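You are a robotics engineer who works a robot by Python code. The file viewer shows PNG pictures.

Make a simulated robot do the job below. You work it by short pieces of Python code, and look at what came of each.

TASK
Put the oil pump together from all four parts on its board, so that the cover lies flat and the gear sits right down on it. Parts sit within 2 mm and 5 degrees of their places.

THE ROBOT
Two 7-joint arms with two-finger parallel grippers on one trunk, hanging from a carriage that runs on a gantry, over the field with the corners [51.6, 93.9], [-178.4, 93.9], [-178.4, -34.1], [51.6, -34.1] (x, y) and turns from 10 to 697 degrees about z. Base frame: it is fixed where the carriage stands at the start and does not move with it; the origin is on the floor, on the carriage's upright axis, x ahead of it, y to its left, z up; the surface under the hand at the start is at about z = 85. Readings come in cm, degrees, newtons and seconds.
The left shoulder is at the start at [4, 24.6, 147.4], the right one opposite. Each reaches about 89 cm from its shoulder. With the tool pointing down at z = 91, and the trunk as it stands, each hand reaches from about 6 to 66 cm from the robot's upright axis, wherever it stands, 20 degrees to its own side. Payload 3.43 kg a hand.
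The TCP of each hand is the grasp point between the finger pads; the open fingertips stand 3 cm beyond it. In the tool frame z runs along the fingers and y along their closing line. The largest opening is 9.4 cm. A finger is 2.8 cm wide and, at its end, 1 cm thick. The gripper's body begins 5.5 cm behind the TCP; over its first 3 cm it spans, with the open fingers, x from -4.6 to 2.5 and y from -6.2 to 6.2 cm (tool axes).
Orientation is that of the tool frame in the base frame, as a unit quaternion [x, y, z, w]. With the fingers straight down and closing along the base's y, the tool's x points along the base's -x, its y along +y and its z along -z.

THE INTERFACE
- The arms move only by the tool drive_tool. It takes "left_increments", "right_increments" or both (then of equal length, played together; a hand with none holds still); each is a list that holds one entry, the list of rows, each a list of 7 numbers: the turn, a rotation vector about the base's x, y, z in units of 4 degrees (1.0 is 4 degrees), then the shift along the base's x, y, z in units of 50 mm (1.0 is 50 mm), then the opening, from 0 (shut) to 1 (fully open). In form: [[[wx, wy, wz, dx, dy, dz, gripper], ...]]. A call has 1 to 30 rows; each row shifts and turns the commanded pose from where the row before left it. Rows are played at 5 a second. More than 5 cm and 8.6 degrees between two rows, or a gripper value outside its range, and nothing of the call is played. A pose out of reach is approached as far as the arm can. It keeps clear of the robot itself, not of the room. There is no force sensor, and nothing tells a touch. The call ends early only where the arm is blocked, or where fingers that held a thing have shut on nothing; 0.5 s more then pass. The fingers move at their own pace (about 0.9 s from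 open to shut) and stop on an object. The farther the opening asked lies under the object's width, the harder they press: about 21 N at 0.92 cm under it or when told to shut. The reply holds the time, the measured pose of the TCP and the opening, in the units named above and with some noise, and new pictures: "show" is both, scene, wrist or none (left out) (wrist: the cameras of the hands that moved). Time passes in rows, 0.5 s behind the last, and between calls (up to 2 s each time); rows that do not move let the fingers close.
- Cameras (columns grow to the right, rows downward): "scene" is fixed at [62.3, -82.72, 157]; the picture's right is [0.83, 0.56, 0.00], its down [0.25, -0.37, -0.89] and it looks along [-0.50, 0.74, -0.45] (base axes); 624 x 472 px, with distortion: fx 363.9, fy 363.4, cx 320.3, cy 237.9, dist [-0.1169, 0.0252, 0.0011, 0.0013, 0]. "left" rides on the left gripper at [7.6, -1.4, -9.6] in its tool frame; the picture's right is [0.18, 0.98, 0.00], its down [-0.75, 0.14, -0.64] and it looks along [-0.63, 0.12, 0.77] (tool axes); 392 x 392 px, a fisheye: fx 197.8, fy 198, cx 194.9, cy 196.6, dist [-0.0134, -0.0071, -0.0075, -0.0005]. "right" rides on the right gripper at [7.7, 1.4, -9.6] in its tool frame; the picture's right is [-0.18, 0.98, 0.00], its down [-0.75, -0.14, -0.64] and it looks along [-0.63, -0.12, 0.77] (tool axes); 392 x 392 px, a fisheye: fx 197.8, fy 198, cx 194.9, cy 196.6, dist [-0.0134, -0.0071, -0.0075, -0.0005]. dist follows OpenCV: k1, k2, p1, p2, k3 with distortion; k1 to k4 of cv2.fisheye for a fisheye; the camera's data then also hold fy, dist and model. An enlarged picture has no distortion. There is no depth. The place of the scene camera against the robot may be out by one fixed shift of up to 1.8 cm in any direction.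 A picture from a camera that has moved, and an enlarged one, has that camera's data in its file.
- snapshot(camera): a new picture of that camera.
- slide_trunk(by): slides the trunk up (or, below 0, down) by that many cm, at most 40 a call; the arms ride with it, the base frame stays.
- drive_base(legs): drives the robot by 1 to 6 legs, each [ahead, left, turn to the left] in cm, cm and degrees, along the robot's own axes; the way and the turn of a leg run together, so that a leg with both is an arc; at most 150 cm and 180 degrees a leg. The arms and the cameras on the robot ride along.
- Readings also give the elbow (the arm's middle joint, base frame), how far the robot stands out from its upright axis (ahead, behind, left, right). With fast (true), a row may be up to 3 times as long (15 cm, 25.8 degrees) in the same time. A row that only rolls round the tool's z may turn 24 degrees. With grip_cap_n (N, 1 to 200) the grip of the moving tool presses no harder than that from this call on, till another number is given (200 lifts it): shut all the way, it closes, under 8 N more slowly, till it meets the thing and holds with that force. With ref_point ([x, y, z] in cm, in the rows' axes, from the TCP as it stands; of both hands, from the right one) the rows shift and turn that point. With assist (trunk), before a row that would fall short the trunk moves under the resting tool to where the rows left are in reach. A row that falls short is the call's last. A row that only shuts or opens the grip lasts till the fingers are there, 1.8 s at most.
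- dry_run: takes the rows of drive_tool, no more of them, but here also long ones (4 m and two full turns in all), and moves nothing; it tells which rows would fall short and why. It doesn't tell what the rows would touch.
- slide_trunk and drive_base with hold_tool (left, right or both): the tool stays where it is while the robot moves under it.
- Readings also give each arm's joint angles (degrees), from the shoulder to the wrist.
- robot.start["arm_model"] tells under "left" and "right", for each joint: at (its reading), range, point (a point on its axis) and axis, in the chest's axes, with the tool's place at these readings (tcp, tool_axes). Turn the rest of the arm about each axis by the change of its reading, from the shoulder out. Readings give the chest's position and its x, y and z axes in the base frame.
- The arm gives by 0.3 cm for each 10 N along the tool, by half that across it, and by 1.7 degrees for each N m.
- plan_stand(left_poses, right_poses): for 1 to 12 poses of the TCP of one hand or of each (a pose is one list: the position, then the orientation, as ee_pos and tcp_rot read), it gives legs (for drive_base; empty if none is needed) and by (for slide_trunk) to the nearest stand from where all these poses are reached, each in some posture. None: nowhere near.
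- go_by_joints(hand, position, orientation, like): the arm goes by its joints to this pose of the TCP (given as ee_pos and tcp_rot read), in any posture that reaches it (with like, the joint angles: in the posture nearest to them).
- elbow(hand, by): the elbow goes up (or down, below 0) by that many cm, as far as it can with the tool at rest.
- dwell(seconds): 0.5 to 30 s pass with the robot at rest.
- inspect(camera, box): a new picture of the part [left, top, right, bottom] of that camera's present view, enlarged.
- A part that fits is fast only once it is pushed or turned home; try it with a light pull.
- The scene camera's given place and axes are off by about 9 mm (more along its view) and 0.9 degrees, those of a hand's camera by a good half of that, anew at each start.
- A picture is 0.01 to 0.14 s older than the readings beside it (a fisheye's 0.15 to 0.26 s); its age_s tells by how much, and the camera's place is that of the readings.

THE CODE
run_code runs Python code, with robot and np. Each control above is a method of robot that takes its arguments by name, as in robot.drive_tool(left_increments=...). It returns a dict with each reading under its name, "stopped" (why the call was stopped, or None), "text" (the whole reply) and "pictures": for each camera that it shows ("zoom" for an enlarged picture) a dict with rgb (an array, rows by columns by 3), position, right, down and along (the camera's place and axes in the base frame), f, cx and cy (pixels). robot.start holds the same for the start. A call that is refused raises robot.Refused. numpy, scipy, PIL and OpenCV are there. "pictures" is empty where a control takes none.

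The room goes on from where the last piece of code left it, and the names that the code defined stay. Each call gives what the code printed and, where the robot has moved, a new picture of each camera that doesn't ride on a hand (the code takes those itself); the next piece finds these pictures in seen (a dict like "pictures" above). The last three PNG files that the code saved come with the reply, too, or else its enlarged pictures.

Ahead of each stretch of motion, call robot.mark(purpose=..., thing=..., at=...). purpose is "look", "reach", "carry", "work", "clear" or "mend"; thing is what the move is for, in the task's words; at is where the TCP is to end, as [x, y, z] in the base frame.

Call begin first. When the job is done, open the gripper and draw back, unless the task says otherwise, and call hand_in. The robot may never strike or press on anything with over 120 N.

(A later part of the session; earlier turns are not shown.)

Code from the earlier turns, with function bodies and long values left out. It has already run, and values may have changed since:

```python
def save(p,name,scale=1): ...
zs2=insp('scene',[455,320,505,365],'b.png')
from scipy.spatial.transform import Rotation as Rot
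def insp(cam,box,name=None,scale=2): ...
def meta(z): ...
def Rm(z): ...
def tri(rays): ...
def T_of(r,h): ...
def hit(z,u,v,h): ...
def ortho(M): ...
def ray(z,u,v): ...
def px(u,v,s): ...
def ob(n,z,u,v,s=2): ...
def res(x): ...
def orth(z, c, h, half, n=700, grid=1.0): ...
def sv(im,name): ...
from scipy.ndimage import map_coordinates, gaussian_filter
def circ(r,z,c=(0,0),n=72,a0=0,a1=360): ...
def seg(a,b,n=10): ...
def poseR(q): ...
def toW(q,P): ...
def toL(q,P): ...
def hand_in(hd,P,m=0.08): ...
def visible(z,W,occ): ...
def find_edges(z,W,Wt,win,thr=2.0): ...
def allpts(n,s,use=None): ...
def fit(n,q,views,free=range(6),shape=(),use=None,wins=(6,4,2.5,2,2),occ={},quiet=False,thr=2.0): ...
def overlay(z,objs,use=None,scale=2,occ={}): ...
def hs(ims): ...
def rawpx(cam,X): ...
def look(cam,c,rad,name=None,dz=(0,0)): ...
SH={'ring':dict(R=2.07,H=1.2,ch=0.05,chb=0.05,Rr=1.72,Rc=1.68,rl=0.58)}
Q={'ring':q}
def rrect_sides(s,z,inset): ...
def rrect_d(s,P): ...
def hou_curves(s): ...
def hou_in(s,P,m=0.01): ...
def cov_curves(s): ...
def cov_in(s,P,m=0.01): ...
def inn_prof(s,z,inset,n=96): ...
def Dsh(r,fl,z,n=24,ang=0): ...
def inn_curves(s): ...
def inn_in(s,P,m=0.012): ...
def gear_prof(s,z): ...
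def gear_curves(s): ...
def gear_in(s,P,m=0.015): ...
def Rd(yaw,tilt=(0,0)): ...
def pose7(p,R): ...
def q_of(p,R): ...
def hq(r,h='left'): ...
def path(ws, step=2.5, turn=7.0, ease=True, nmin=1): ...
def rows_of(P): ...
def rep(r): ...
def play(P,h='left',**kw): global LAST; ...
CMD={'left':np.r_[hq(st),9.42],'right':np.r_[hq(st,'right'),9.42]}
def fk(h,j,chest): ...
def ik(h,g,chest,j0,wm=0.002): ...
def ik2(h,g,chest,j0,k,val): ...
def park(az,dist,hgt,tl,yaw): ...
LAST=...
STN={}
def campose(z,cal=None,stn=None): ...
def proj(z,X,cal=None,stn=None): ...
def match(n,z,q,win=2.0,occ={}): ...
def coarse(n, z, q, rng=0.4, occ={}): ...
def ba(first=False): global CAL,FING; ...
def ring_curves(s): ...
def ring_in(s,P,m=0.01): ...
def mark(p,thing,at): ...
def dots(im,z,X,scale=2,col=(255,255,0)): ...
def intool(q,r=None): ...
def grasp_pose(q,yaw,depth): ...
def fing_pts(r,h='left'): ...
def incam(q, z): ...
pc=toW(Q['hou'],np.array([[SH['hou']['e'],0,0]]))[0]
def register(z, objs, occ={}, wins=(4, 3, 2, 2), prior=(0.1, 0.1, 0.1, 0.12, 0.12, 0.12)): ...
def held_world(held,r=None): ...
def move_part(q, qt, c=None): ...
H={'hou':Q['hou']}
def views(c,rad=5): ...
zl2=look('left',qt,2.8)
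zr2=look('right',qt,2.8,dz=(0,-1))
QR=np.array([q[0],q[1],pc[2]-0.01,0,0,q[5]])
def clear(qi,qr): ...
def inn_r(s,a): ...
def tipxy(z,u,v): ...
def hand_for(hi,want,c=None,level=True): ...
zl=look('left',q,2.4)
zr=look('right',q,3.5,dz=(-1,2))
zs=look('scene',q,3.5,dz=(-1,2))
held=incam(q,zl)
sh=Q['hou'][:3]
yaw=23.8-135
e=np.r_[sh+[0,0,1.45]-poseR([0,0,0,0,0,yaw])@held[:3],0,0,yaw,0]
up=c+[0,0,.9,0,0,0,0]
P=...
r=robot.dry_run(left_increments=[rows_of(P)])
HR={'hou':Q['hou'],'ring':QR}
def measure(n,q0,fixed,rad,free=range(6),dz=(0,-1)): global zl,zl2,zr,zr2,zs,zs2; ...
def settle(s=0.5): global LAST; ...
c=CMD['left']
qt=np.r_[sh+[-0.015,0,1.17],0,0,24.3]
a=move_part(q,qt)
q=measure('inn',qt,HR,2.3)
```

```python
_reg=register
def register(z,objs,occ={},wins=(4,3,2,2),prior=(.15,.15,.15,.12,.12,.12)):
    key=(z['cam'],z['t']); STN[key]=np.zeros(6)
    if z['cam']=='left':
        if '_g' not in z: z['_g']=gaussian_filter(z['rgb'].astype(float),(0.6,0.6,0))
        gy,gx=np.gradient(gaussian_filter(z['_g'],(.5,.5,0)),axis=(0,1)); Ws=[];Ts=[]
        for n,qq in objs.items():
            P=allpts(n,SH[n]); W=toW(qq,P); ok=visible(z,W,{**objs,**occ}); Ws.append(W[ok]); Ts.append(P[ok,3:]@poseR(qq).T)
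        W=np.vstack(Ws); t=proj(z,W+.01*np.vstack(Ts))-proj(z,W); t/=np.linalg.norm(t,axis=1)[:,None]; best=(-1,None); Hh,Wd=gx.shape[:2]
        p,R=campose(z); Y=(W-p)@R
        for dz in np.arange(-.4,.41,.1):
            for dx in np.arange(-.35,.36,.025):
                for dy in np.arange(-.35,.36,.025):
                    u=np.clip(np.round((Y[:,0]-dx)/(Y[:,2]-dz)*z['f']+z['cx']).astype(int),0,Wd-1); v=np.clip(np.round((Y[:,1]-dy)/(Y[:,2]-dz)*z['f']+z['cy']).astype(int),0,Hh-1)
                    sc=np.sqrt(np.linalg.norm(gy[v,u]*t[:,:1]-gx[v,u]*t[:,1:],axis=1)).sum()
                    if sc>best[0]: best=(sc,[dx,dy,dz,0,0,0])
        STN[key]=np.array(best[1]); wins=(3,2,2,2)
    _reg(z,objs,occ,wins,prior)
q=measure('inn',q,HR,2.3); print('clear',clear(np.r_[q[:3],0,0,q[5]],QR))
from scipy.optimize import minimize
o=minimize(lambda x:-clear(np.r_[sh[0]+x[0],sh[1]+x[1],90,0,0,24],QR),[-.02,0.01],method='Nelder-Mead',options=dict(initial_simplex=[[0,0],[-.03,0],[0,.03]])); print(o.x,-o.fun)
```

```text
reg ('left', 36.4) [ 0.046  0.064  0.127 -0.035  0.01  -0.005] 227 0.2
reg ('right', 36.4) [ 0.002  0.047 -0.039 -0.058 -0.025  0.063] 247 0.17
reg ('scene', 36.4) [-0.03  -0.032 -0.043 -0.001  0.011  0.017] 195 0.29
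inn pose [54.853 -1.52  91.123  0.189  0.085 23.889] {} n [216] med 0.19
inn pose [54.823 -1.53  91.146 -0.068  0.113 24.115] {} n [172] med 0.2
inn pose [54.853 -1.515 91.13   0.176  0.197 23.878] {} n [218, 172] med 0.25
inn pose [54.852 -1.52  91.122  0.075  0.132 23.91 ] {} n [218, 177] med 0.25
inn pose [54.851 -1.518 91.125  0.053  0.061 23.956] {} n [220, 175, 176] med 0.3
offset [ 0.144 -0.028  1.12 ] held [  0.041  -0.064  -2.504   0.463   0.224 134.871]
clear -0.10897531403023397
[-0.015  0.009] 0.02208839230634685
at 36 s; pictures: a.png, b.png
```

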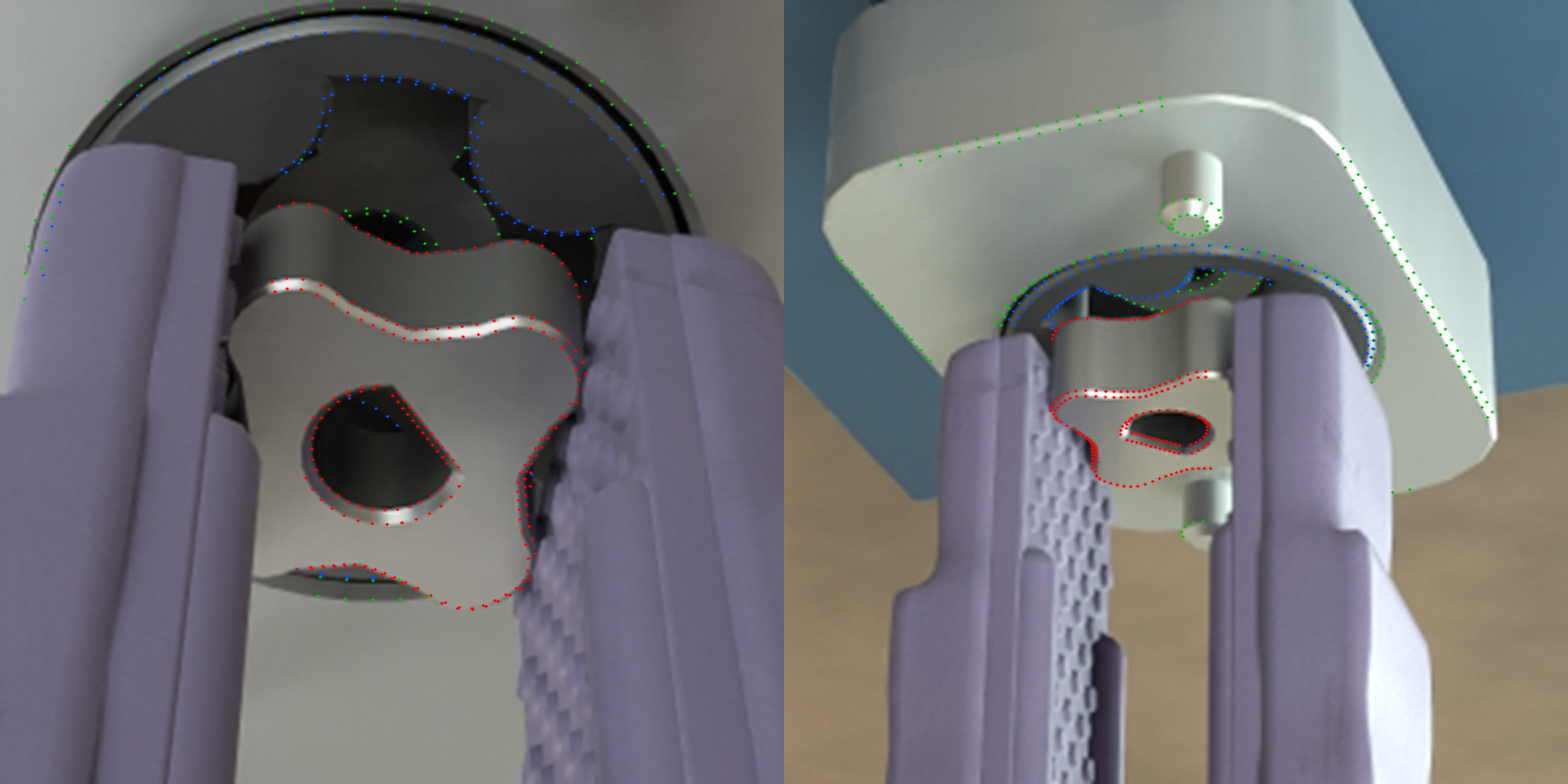

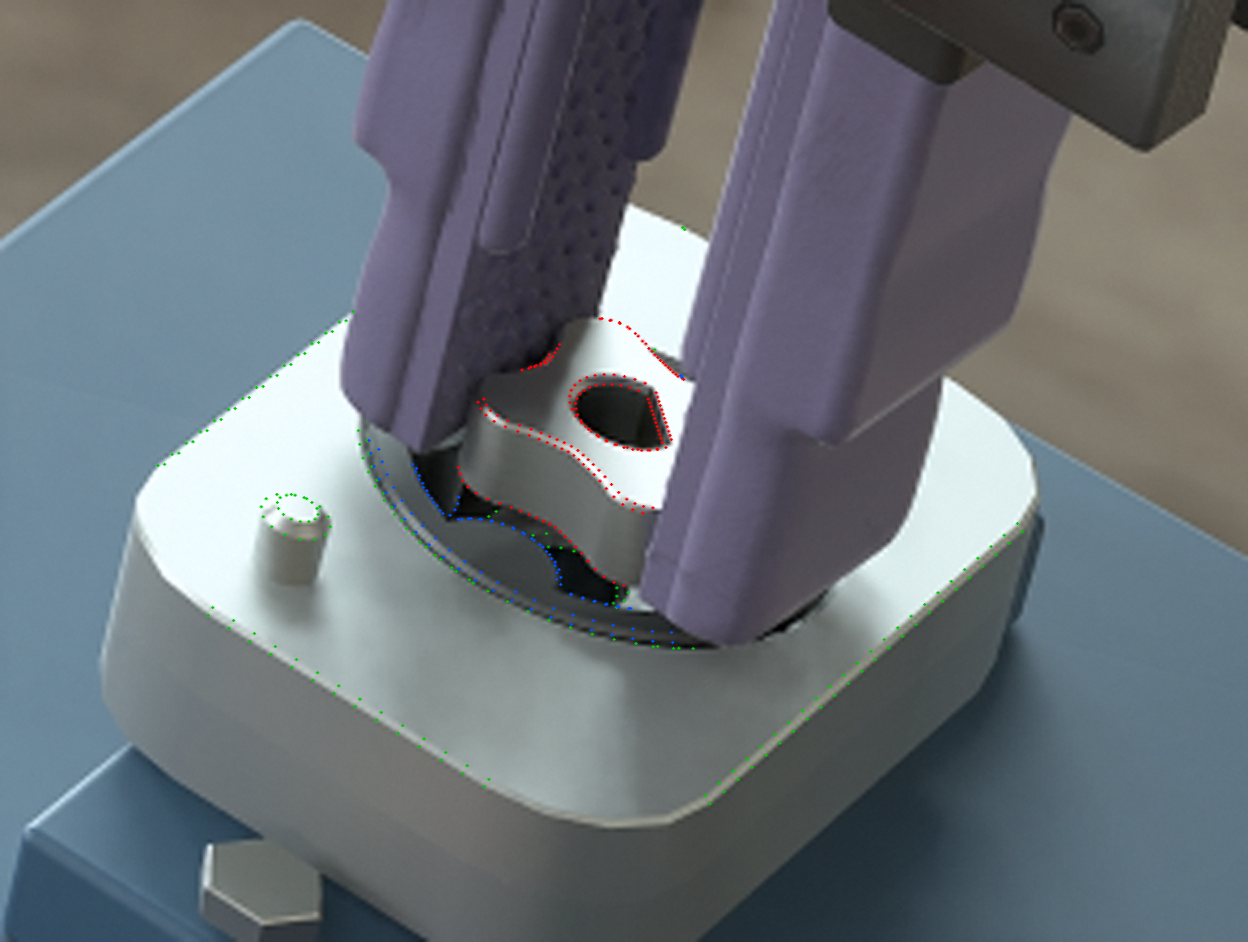

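```python
c=CMD['left']; a=c+[-0.15,0.035,-0.02,0,0,0,0]
mark('carry','inner rotor',a-[0,0,.4,0,0,0,0]); play(np.array([c,a])); settle()
q=measure('inn',q+[-.15,.035,-.02,0,0,0],HR,2.3); print('clear',clear(np.r_[q[:3],0,0,q[5]],QR))
```

```text
stopped None t 37.1
left [  54.74    -1.32    93.56    -0.071    0.508 -110.871] w 2.15 [88.7, -5.1, -118.6, 57.6, -65.1, 14.2, 45.1]
right [ 44.44  -15.08  101.75   19.733 -15.38   61.907] w 9.42 [59.9, 51.4, -67.0, 120.0, -72.2, -20.6, 85.7]
chest [-0.05, -0.08, 133.32]
t 37.6 [  54.76    -1.32    93.55    -0.042    0.667 -110.936] 2.15 cmd [  54.716   -1.278   93.517    0.084    0.84  -110.922    0.   ]
reg ('left', 37.6) [ 0.072 -0.034  0.141 -0.013  0.017 -0.012] 213 0.2
reg ('right', 37.6) [-0.009  0.047 -0.032 -0.05   0.002  0.07 ] 221 0.2
reg ('scene', 37.6) [-0.042 -0.026 -0.058 -0.002  0.009 -0.   ] 211 0.3
inn pose [54.641 -1.445 91.12   0.26   0.164 23.757] {} n [217] med 0.18
inn pose [54.571 -1.516 91.148 -0.028  0.153 24.052] {} n [180] med 0.19
inn pose [54.637 -1.456 91.099  0.131  0.164 23.851] {} n [218, 174] med 0.27
inn pose [54.636 -1.465 91.086  0.008  0.144 23.869] {} n [218, 184] med 0.24
inn pose [54.636 -1.462 91.091  0.003  0.031 23.935] {} n [218, 180, 184] med 0.36
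offset [-0.071  0.028  1.086] held [  0.048  -0.061  -2.511   0.502   0.174 134.886]
clear -0.008581526367049563
at 38 s; pictures: scene, a.png, b.png
```

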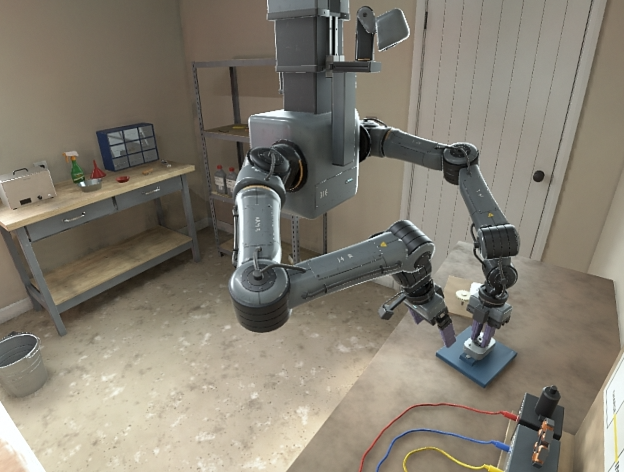

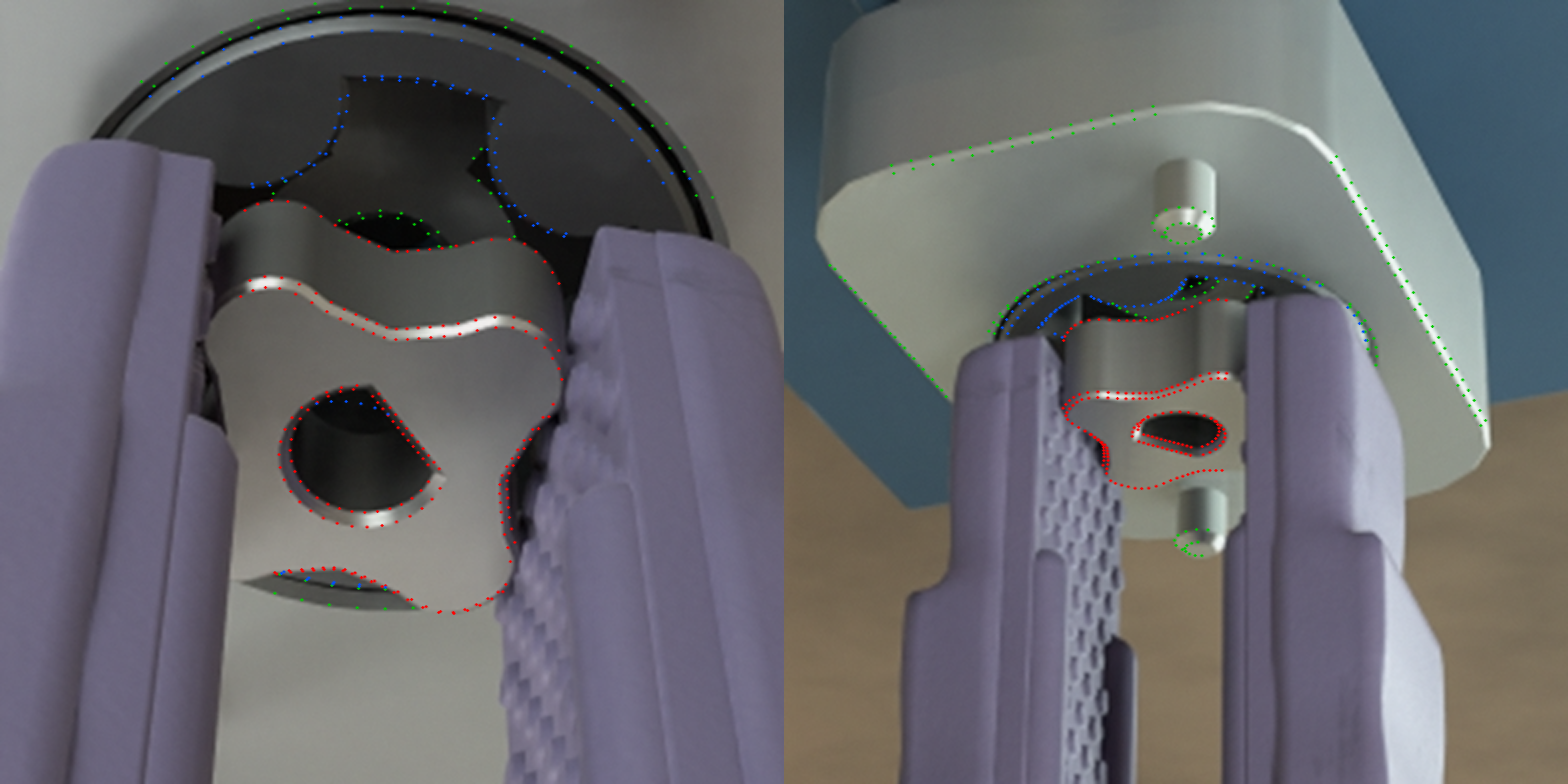

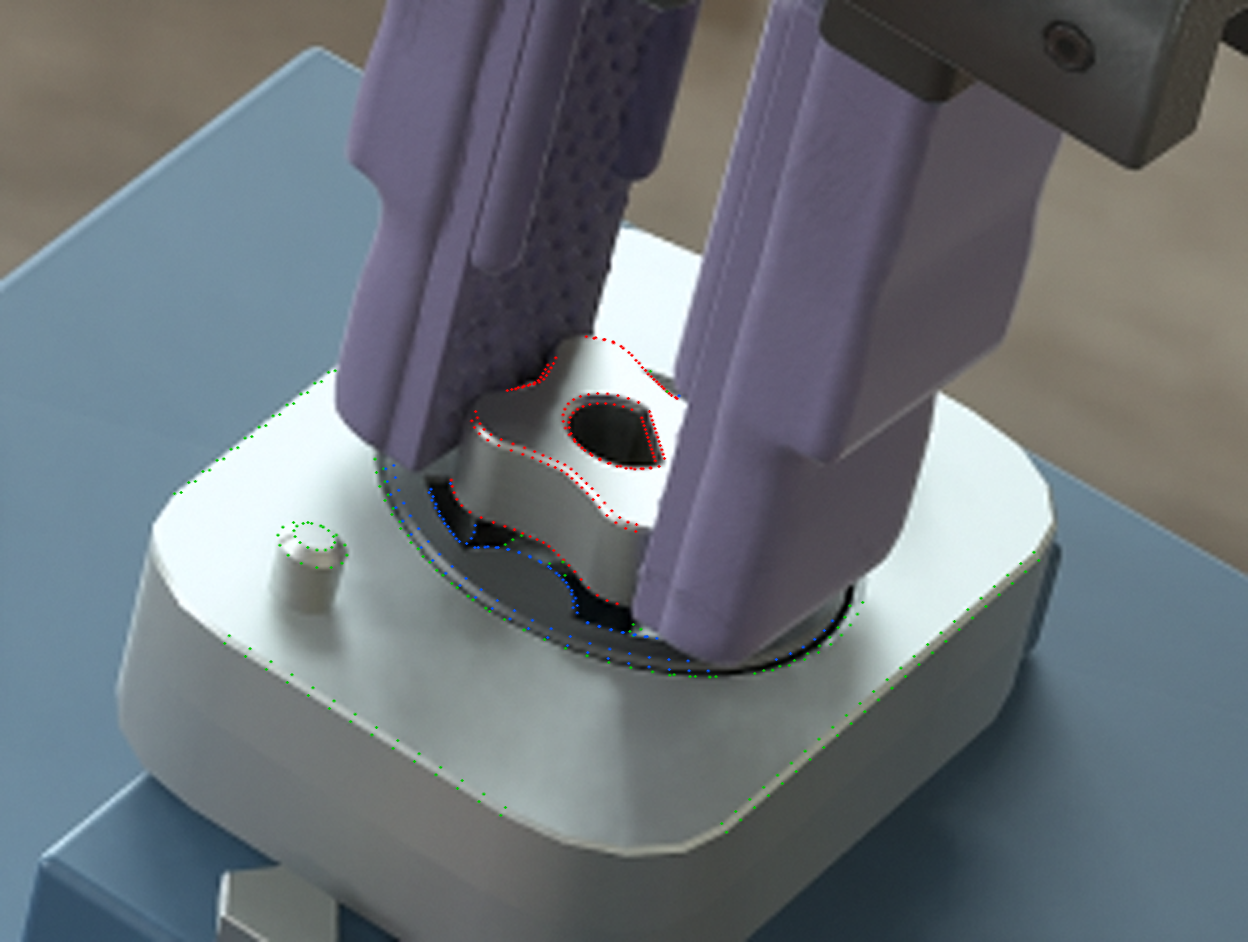

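```python
c=CMD['left']; a=c+[0.0,-0.005,-0.37,0,0,0,0]
mark('carry','inner rotor',a); play(np.array([c,(a+c)/2,a])); settle()
q=measure('inn',q+[.04,0,-.37,0,0,0],HR,2.3); print('clear',clear(np.r_[q[:3],0,0,q[5]],QR))
```

```text
stopped None t 38.3
left [  54.77    -1.31    93.16    -0.042    0.667 -110.936] w 2.15 [88.3, -5.4, -118.8, 57.0, -64.9, 14.2, 44.9]
right [ 44.45  -15.08  101.75   19.733 -15.38   61.907] w 9.42 [59.9, 51.4, -67.0, 120.0, -72.2, -20.6, 85.7]
chest [-0.05, -0.08, 133.32]
t 38.8 [  54.77    -1.31    93.16    -0.042    0.667 -110.936] 2.15 cmd [  54.716   -1.283   93.147    0.084    0.84  -110.922    0.   ]
reg ('left', 38.8) [ 0.048 -0.029  0.048 -0.024  0.017 -0.03 ] 198 0.15
reg ('right', 38.8) [ 0.001  0.052 -0.029 -0.044 -0.012  0.044] 171 0.16
reg ('scene', 38.8) [-0.052 -0.003 -0.061  0.012  0.016 -0.005] 176 0.26
inn pose [54.635 -1.461 90.79   0.127  0.037 23.875] {} n [216] med 0.19
inn pose [54.669 -1.399 90.732  0.172  0.134 24.212] {} n [155] med 0.15
inn pose [54.632 -1.468 90.778  0.048  0.089 23.877] {} n [217, 153] med 0.24
inn pose [54.633 -1.47  90.776  0.055  0.006 23.865] {} n [217, 176] med 0.2
inn pose [54.632 -1.469 90.777  0.025  0.044 23.892] {} n [217, 155, 177] med 0.24
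offset [-0.075  0.021  0.771] held [  0.046  -0.064  -2.511   0.523   0.203 134.848]
clear -0.007747135214733913
at 39 s; pictures: scene, a.png, b.png
```

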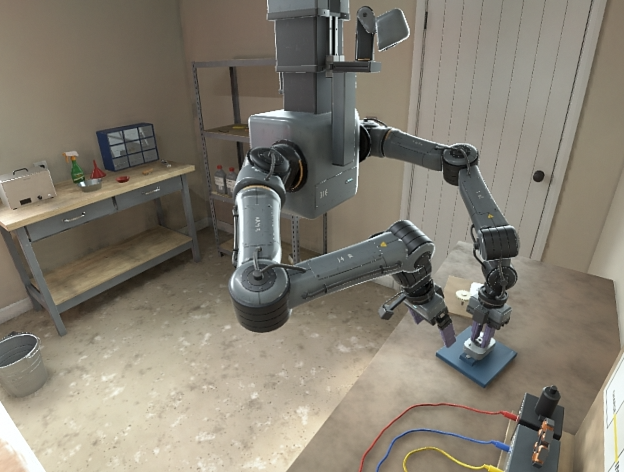

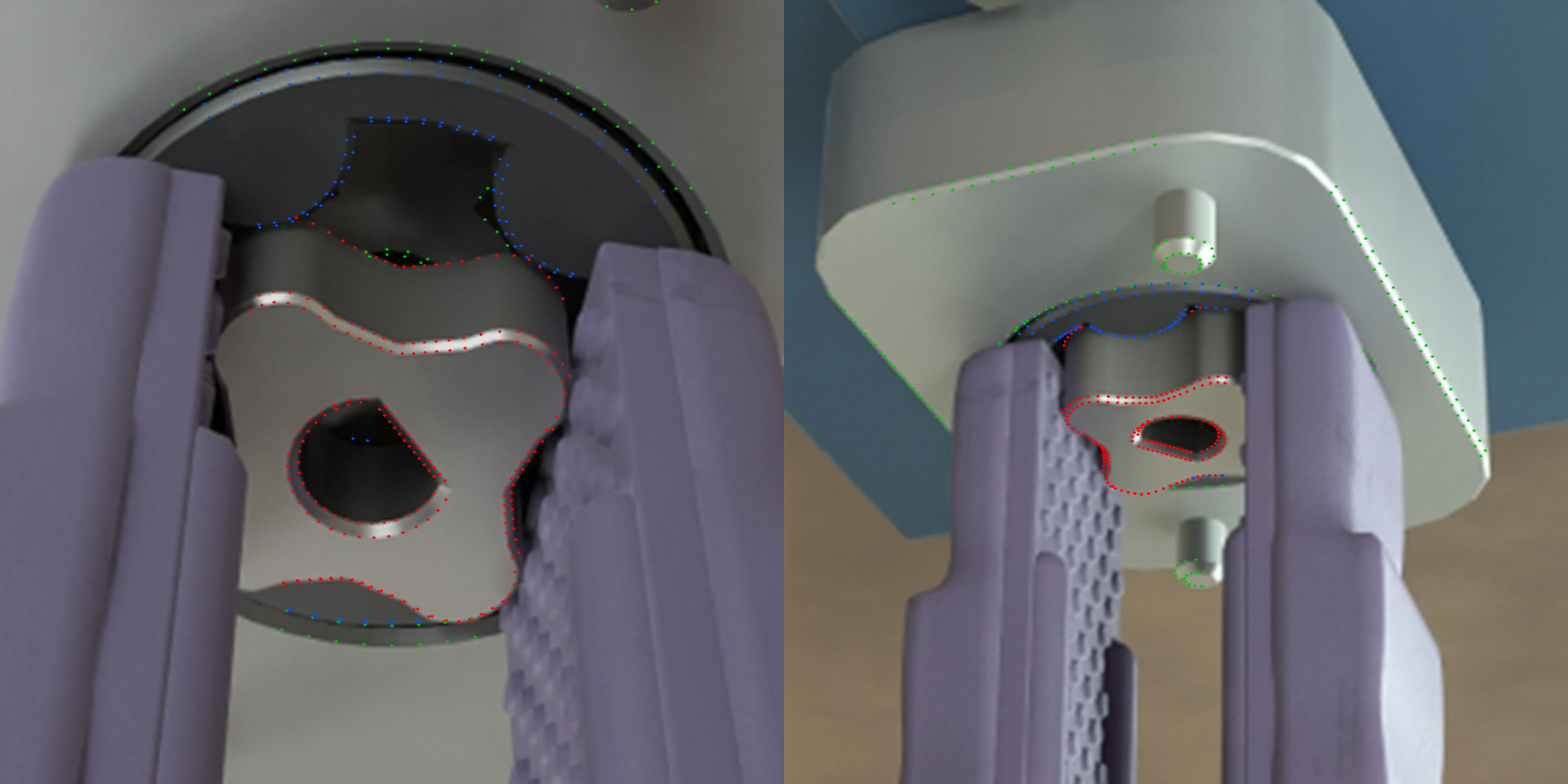

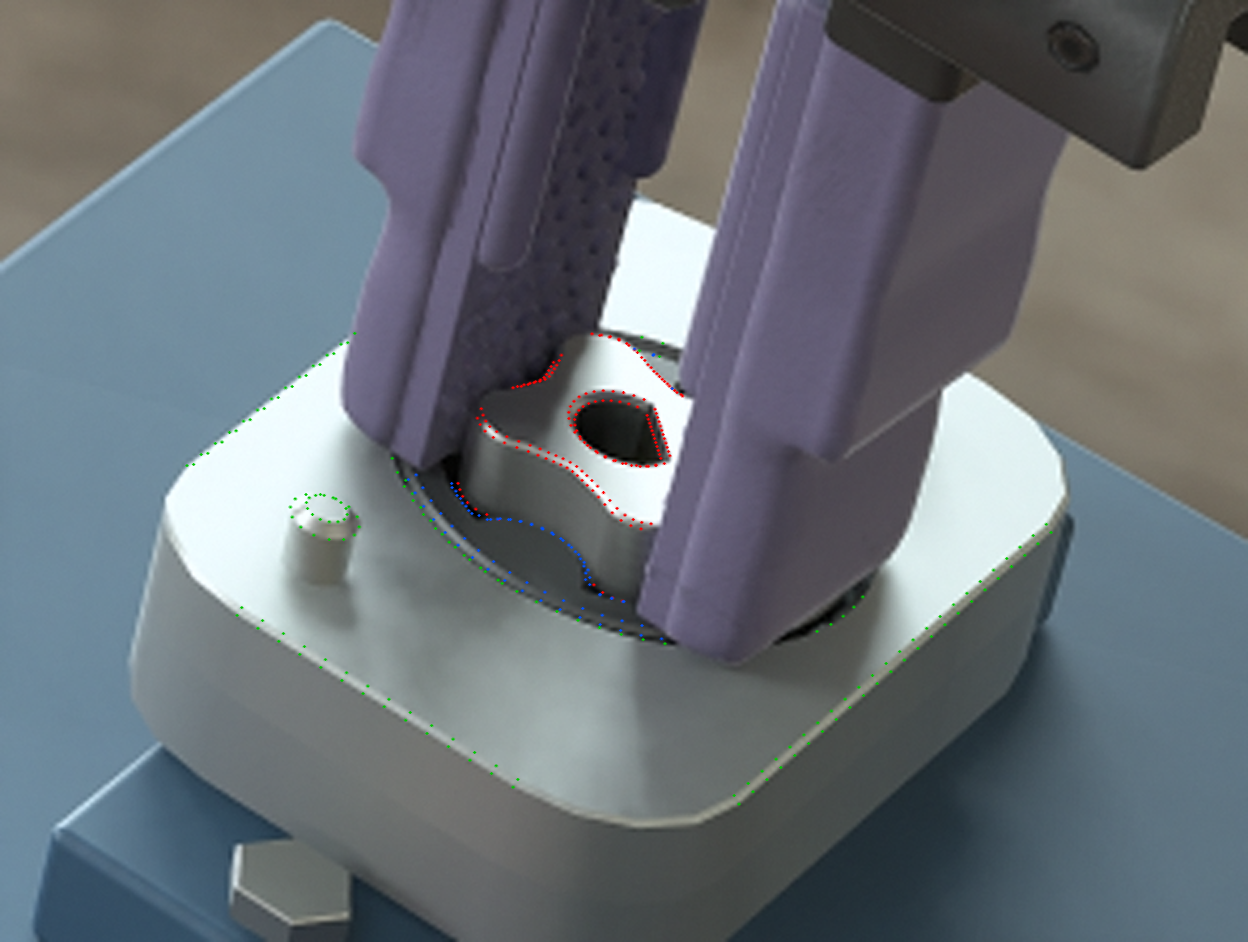

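```python
c=CMD['left']; b=c+[0.04,-0.01,-0.05,0,0,0,0]; b2=b.copy(); b2[6]=3.6
mark('carry','inner rotor',b); play(np.array([c,b,b,b2])); settle()
qi=np.r_[sh+[-.04,0,-.01],0,0,24]
q=measure('inn',qi,HR,2.3)
qr,_=fit('ring',QR,[zl2,zr2,zs2],wins=(4,3,2,2),occ={'hou':Q['hou'],'inn':q}); print(qr[:3]-pc)
```

```text
stopped None t 40.0
left [  54.75    -1.34    93.3     -0.171    0.855 -110.936] w 3.57 [88.3, -5.2, -118.7, 56.8, -64.9, 14.6, 44.6]
right [ 44.43  -15.07  101.73   19.831 -15.319  61.907] w 9.42 [59.9, 51.4, -67.0, 120.0, -72.2, -20.6, 85.7]
chest [-0.06, -0.08, 133.32]
t 40.5 [  54.75    -1.34    93.29    -0.171    0.855 -110.936] 3.57 cmd [  54.756   -1.293   93.097    0.084    0.84  -110.922    3.6  ]
reg ('left', 40.5) [ 0.068  0.005  0.043  0.016  0.022 -0.065] 337 0.22
reg ('right', 40.5) [ 0.018  0.05  -0.055 -0.039 -0.064  0.047] 269 0.27
reg ('scene', 40.5) [-0.093 -0.012 -0.06   0.     0.032 -0.023] 253 0.33
inn pose [54.505 -1.448 89.999  0.113 -0.166 32.319] {} n [268] med 0.26
inn pose [54.453 -1.503 90.04  -0.021  0.116 32.505] {} n [196] med 0.19
inn pose [54.504 -1.45  89.995  0.06  -0.078 32.301] {} n [268, 196] med 0.25
inn pose [54.504 -1.45  89.996  0.084 -0.072 32.292] {} n [268, 243] med 0.27
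inn pose [54.504 -1.449 89.995  0.075 -0.053 32.306] {} n [268, 196, 245] med 0.25
offset [-0.203  0.04  -0.01 ] held [  0.107  -0.157  -3.289   0.811   0.61  143.231]
ring pose [ 54.74   -1.267  89.995  -0.035  -0.034 177.67 ] {} n [311, 220, 205] med 0.33
[-0.04  -0.007 -0.011]
at 41 s; pictures: scene, a.png, b.png
```

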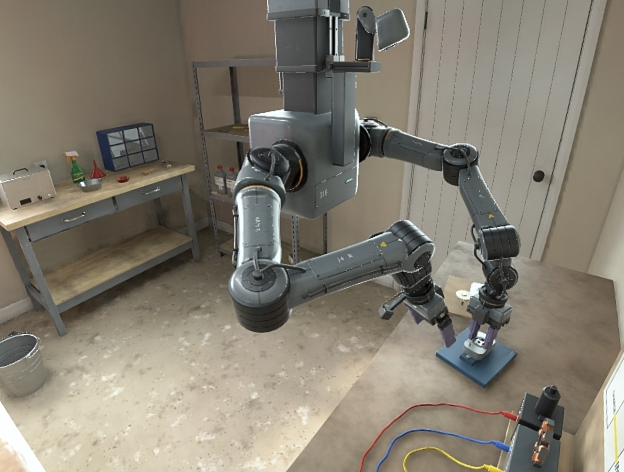

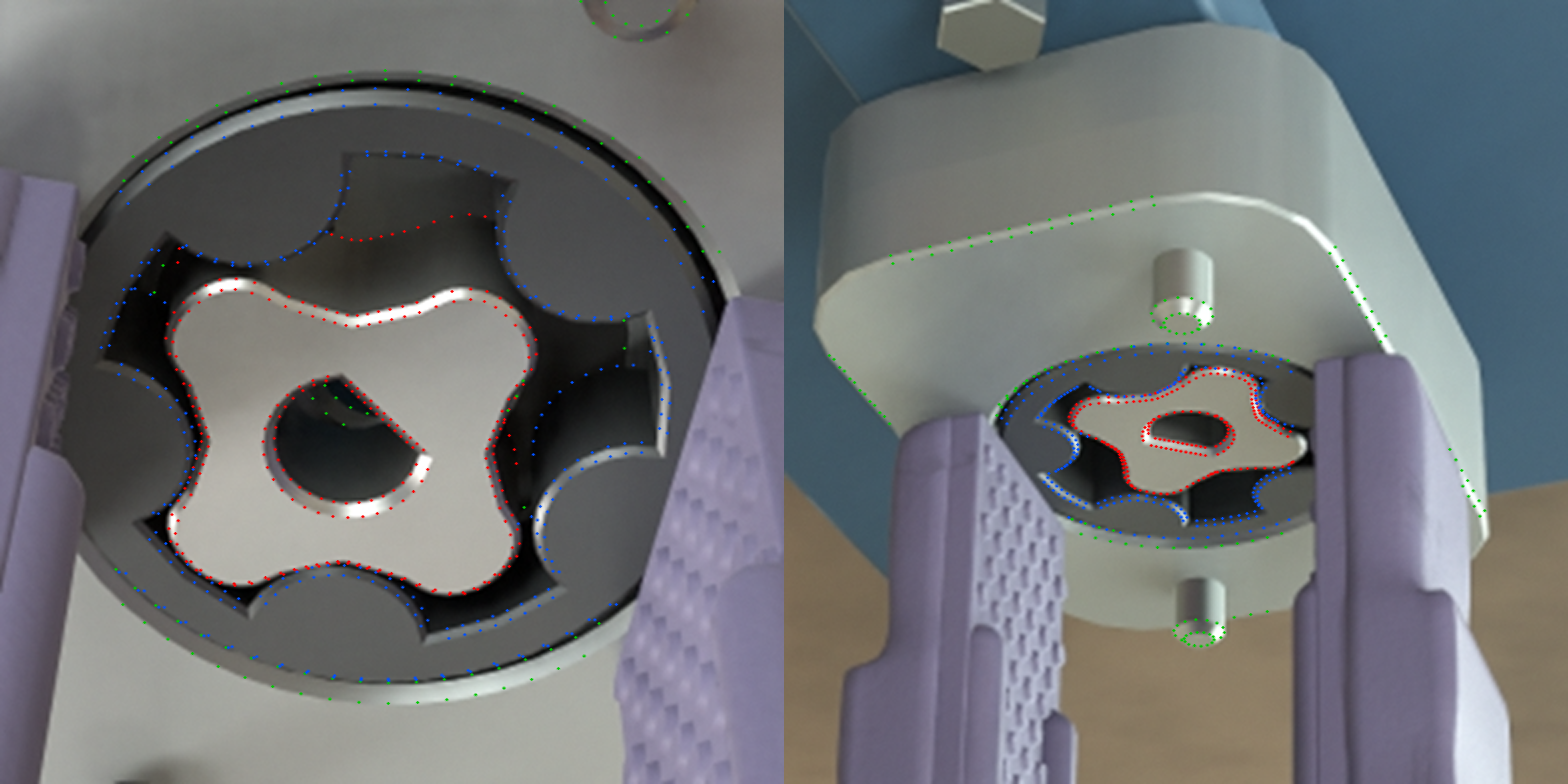

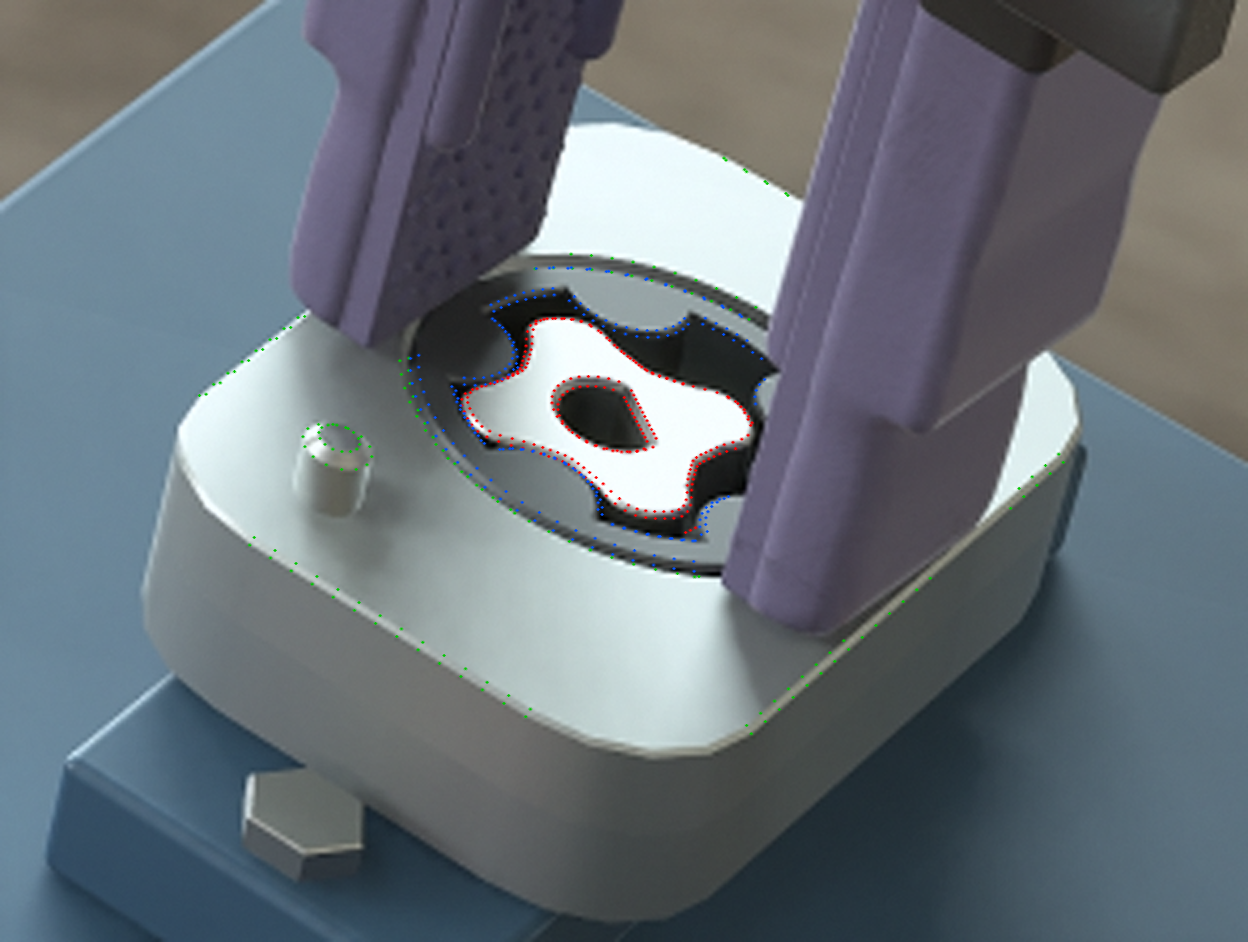

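```python
QR=np.r_[qr[:3],0,0,qr[5]]; QI=np.r_[q[:3],0,0,q[5]]
hr=incam(QR,zl2); print(hr)
c=CMD['left']; rc=toW(c,hr[None,:3])[0]   # ring top centre in commanded coordinates
def on_ring(yaw,h,d=(0,0),o=0):
    g=np.array([0,0,0,0.12,0.12,yaw]); g[:3]=rc+[d[0],d[1],0]-poseR(g)@[0.04,-0.06,-h]; return np.r_[g,o]
up=on_ring(-111,3.65,o=3.6); up2=on_ring(-111,3.65); dn=on_ring(-111,3.0)
mark('mend','inner rotor',dn); play(np.array([c,up,up2])); 
if LAST['left_width']>0.3: settle(0.8)
play(np.array([up2,on_ring(-111,3.35),on_ring(-111,3.15),dn])); settle()
zl,zr,zs=views(pc,4)
for z in(zl,zr,zs): register(z,{'hou':Q['hou']},{'ring':QR,'inn':QI},wins=(7,5,3,2,2))
print(incam(QR,zl))
sv(hs([overlay(z,{'inn':QI,'ring':QR},occ=H) for z in(zl,zr)]),'a.png'); sv(overlay(zs,{'inn':QI,'ring':QR},occ=H),'b.png')
```

```text
[ -0.148  -0.002  -3.285   0.788   0.521 -71.405]
stopped None t 42.4
left [  54.85    -1.26    93.43     0.065   -0.094 -110.871] w 0.0 [88.7, -4.5, -118.4, 58.4, -64.7, 13.2, 45.3]
right [ 44.45  -15.08  101.75   19.733 -15.38   61.907] w 9.42 [60.0, 51.4, -67.0, 120.0, -72.2, -20.6, 85.7]
chest [-0.05, -0.08, 133.32]
stopped None t 43.2
left [  55.01    -1.29    93.12     0.       0.    -110.871] w 0.0 [88.3, -4.8, -118.6, 57.6, -64.6, 13.3, 45.0]
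right [ 44.46  -15.05  101.75   19.733 -15.38   61.907] w 9.42 [59.9, 51.4, -67.0, 119.9, -72.1, -20.6, 85.7]
chest [-0.04, -0.07, 133.35]
t 43.7 [  55.02    -1.29    93.12     0.029    0.159 -110.871] 0.0 cmd [  54.836   -1.14    92.812    0.12     0.12  -111.       0.   ]
reg ('left', 43.7) [ 0.038  0.029  0.072 -0.017 -0.019  0.034] 202 0.14
reg ('right', 43.7) [ 0.013  0.019  0.014 -0.043 -0.027  0.034] 188 0.09
reg ('scene', 43.7) [-0.054 -0.018 -0.039  0.001  0.019  0.001] 177 0.2
[  0.012  -0.124  -3.209   0.135   0.1   -71.385]
at 44 s; pictures: scene, a.png, b.png
```

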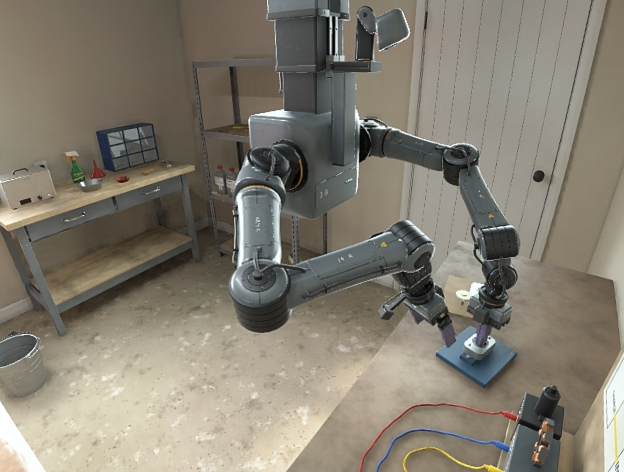

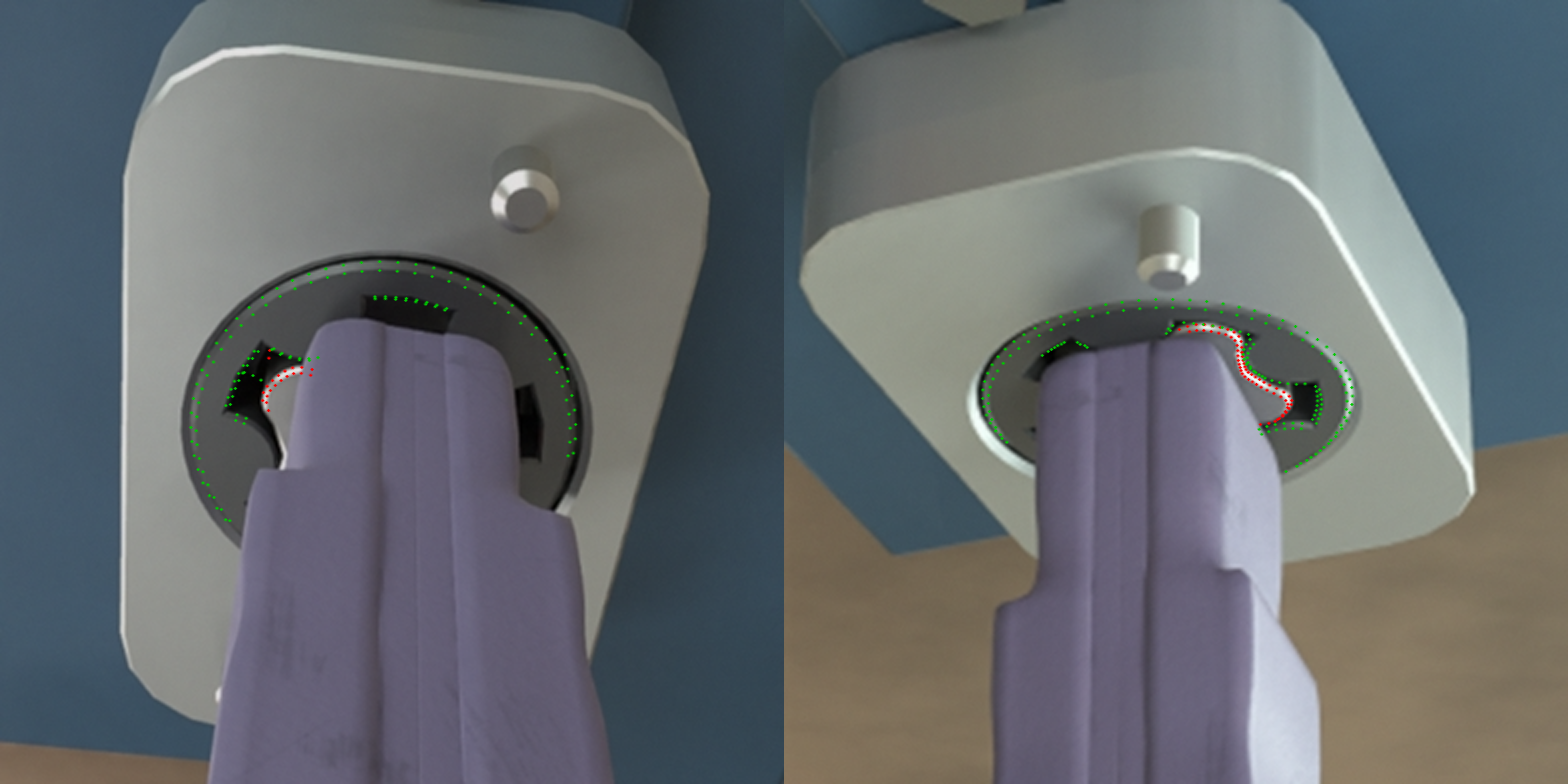

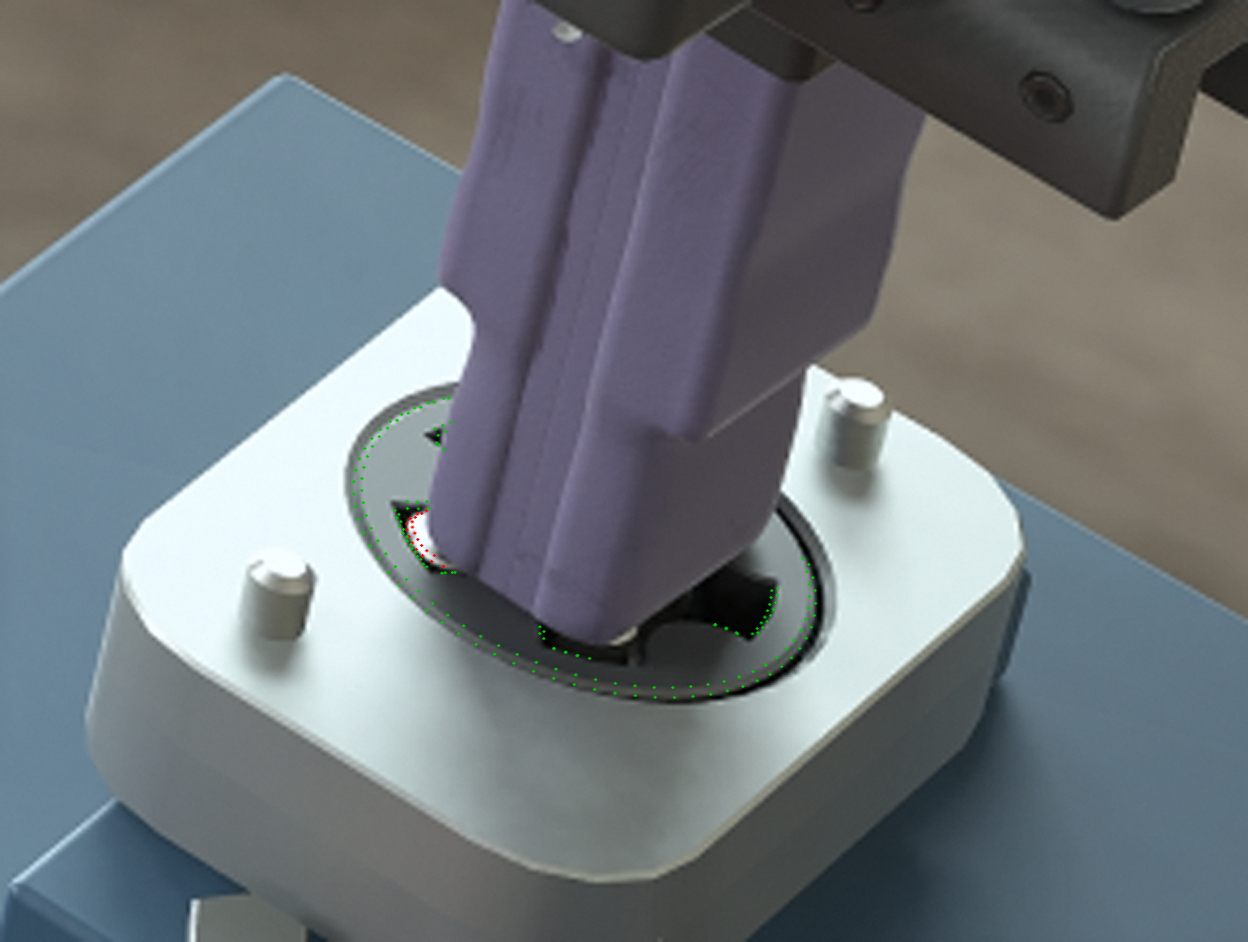

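```python
P=np.array([on_ring(-111+30*t,3.0,(0.02*t,0.04*t)) for t in(0,.1,.27,.47,.67,.87,1)])
mark('mend','inner rotor',P[-1]); play(P); settle()
def turned(q,ang,ctr):
    o=np.array(q); o[:3]=ctr+Rot.from_euler('z',ang,degrees=True).apply(q[:3]-ctr); o[5]+=ang; return o
def rotors(qi,qr,wins=(8,6,4,3,2,2)):
    global zl,zr,zs
    zl,zr,zs=views(pc,4)
    for z in(zl,zr,zs): register(z,H,{'ring':qr,'inn':qi},wins=(7,5,3,2,2))
    qr,_=fit('ring',qr,[zl,zr,zs],free=[0,1,5],use=['lobe','root','lobe2','root2'],wins=wins,occ={**H,'inn':qi})
    qi,_=fit('inn',qi,[zl,zr,zs],free=[0,1,5],wins=wins,occ={**H,'ring':qr})
    print('ring',qr[:3]-pc,'inner',qi[:3]-sh)
    sv(hs([overlay(z,{'inn':qi,'ring':qr},occ=H) for z in(zl,zr)]),'a.png'); sv(overlay(zs,{'inn':qi,'ring':qr},occ=H),'b.png'); return qi,qr
qi,qr=rotors(turned(QI,29,QR[:3]),turned(QR,29,QR[:3]))
```

```text
stopped None t 45.3
left [ 55.03   -1.12   93.17    0.074   0.087 -81.078] w 0.0 [84.8, -3.7, -111.2, 55.0, -69.9, 7.4, 69.8]
right [ 44.51  -15.06  101.78   19.733 -15.38   61.907] w 9.42 [59.9, 51.4, -67.0, 120.0, -72.2, -20.6, 85.7]
chest [-0.02, -0.06, 133.33]
t 45.9 [ 55.03   -1.12   93.17    0.      0.    -81.078] 0.0 cmd [ 54.838  -1.067  92.812   0.12    0.12  -81.      0.   ]
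reg ('left', 45.9) [-0.046  0.001  0.01  -0.01  -0.009  0.031] 223 0.1
reg ('right', 45.9) [ 0.084 -0.039  0.032  0.007 -0.009  0.014] 170 0.1
reg ('scene', 45.9) [-0.041 -0.016 -0.017  0.005  0.022  0.019] 194 0.21
ring pose [ 54.778  -1.321  89.995   0.      0.    198.605] {} n [33, 66, 87] med 0.52
inn pose [54.621 -1.484 89.995  0.     0.    53.079] {} n [21, 64, 53] med 0.32
ring [-0.002 -0.061 -0.011] inner [-0.086  0.006 -0.01 ]
at 46 s; pictures: scene, a.png, b.png
```

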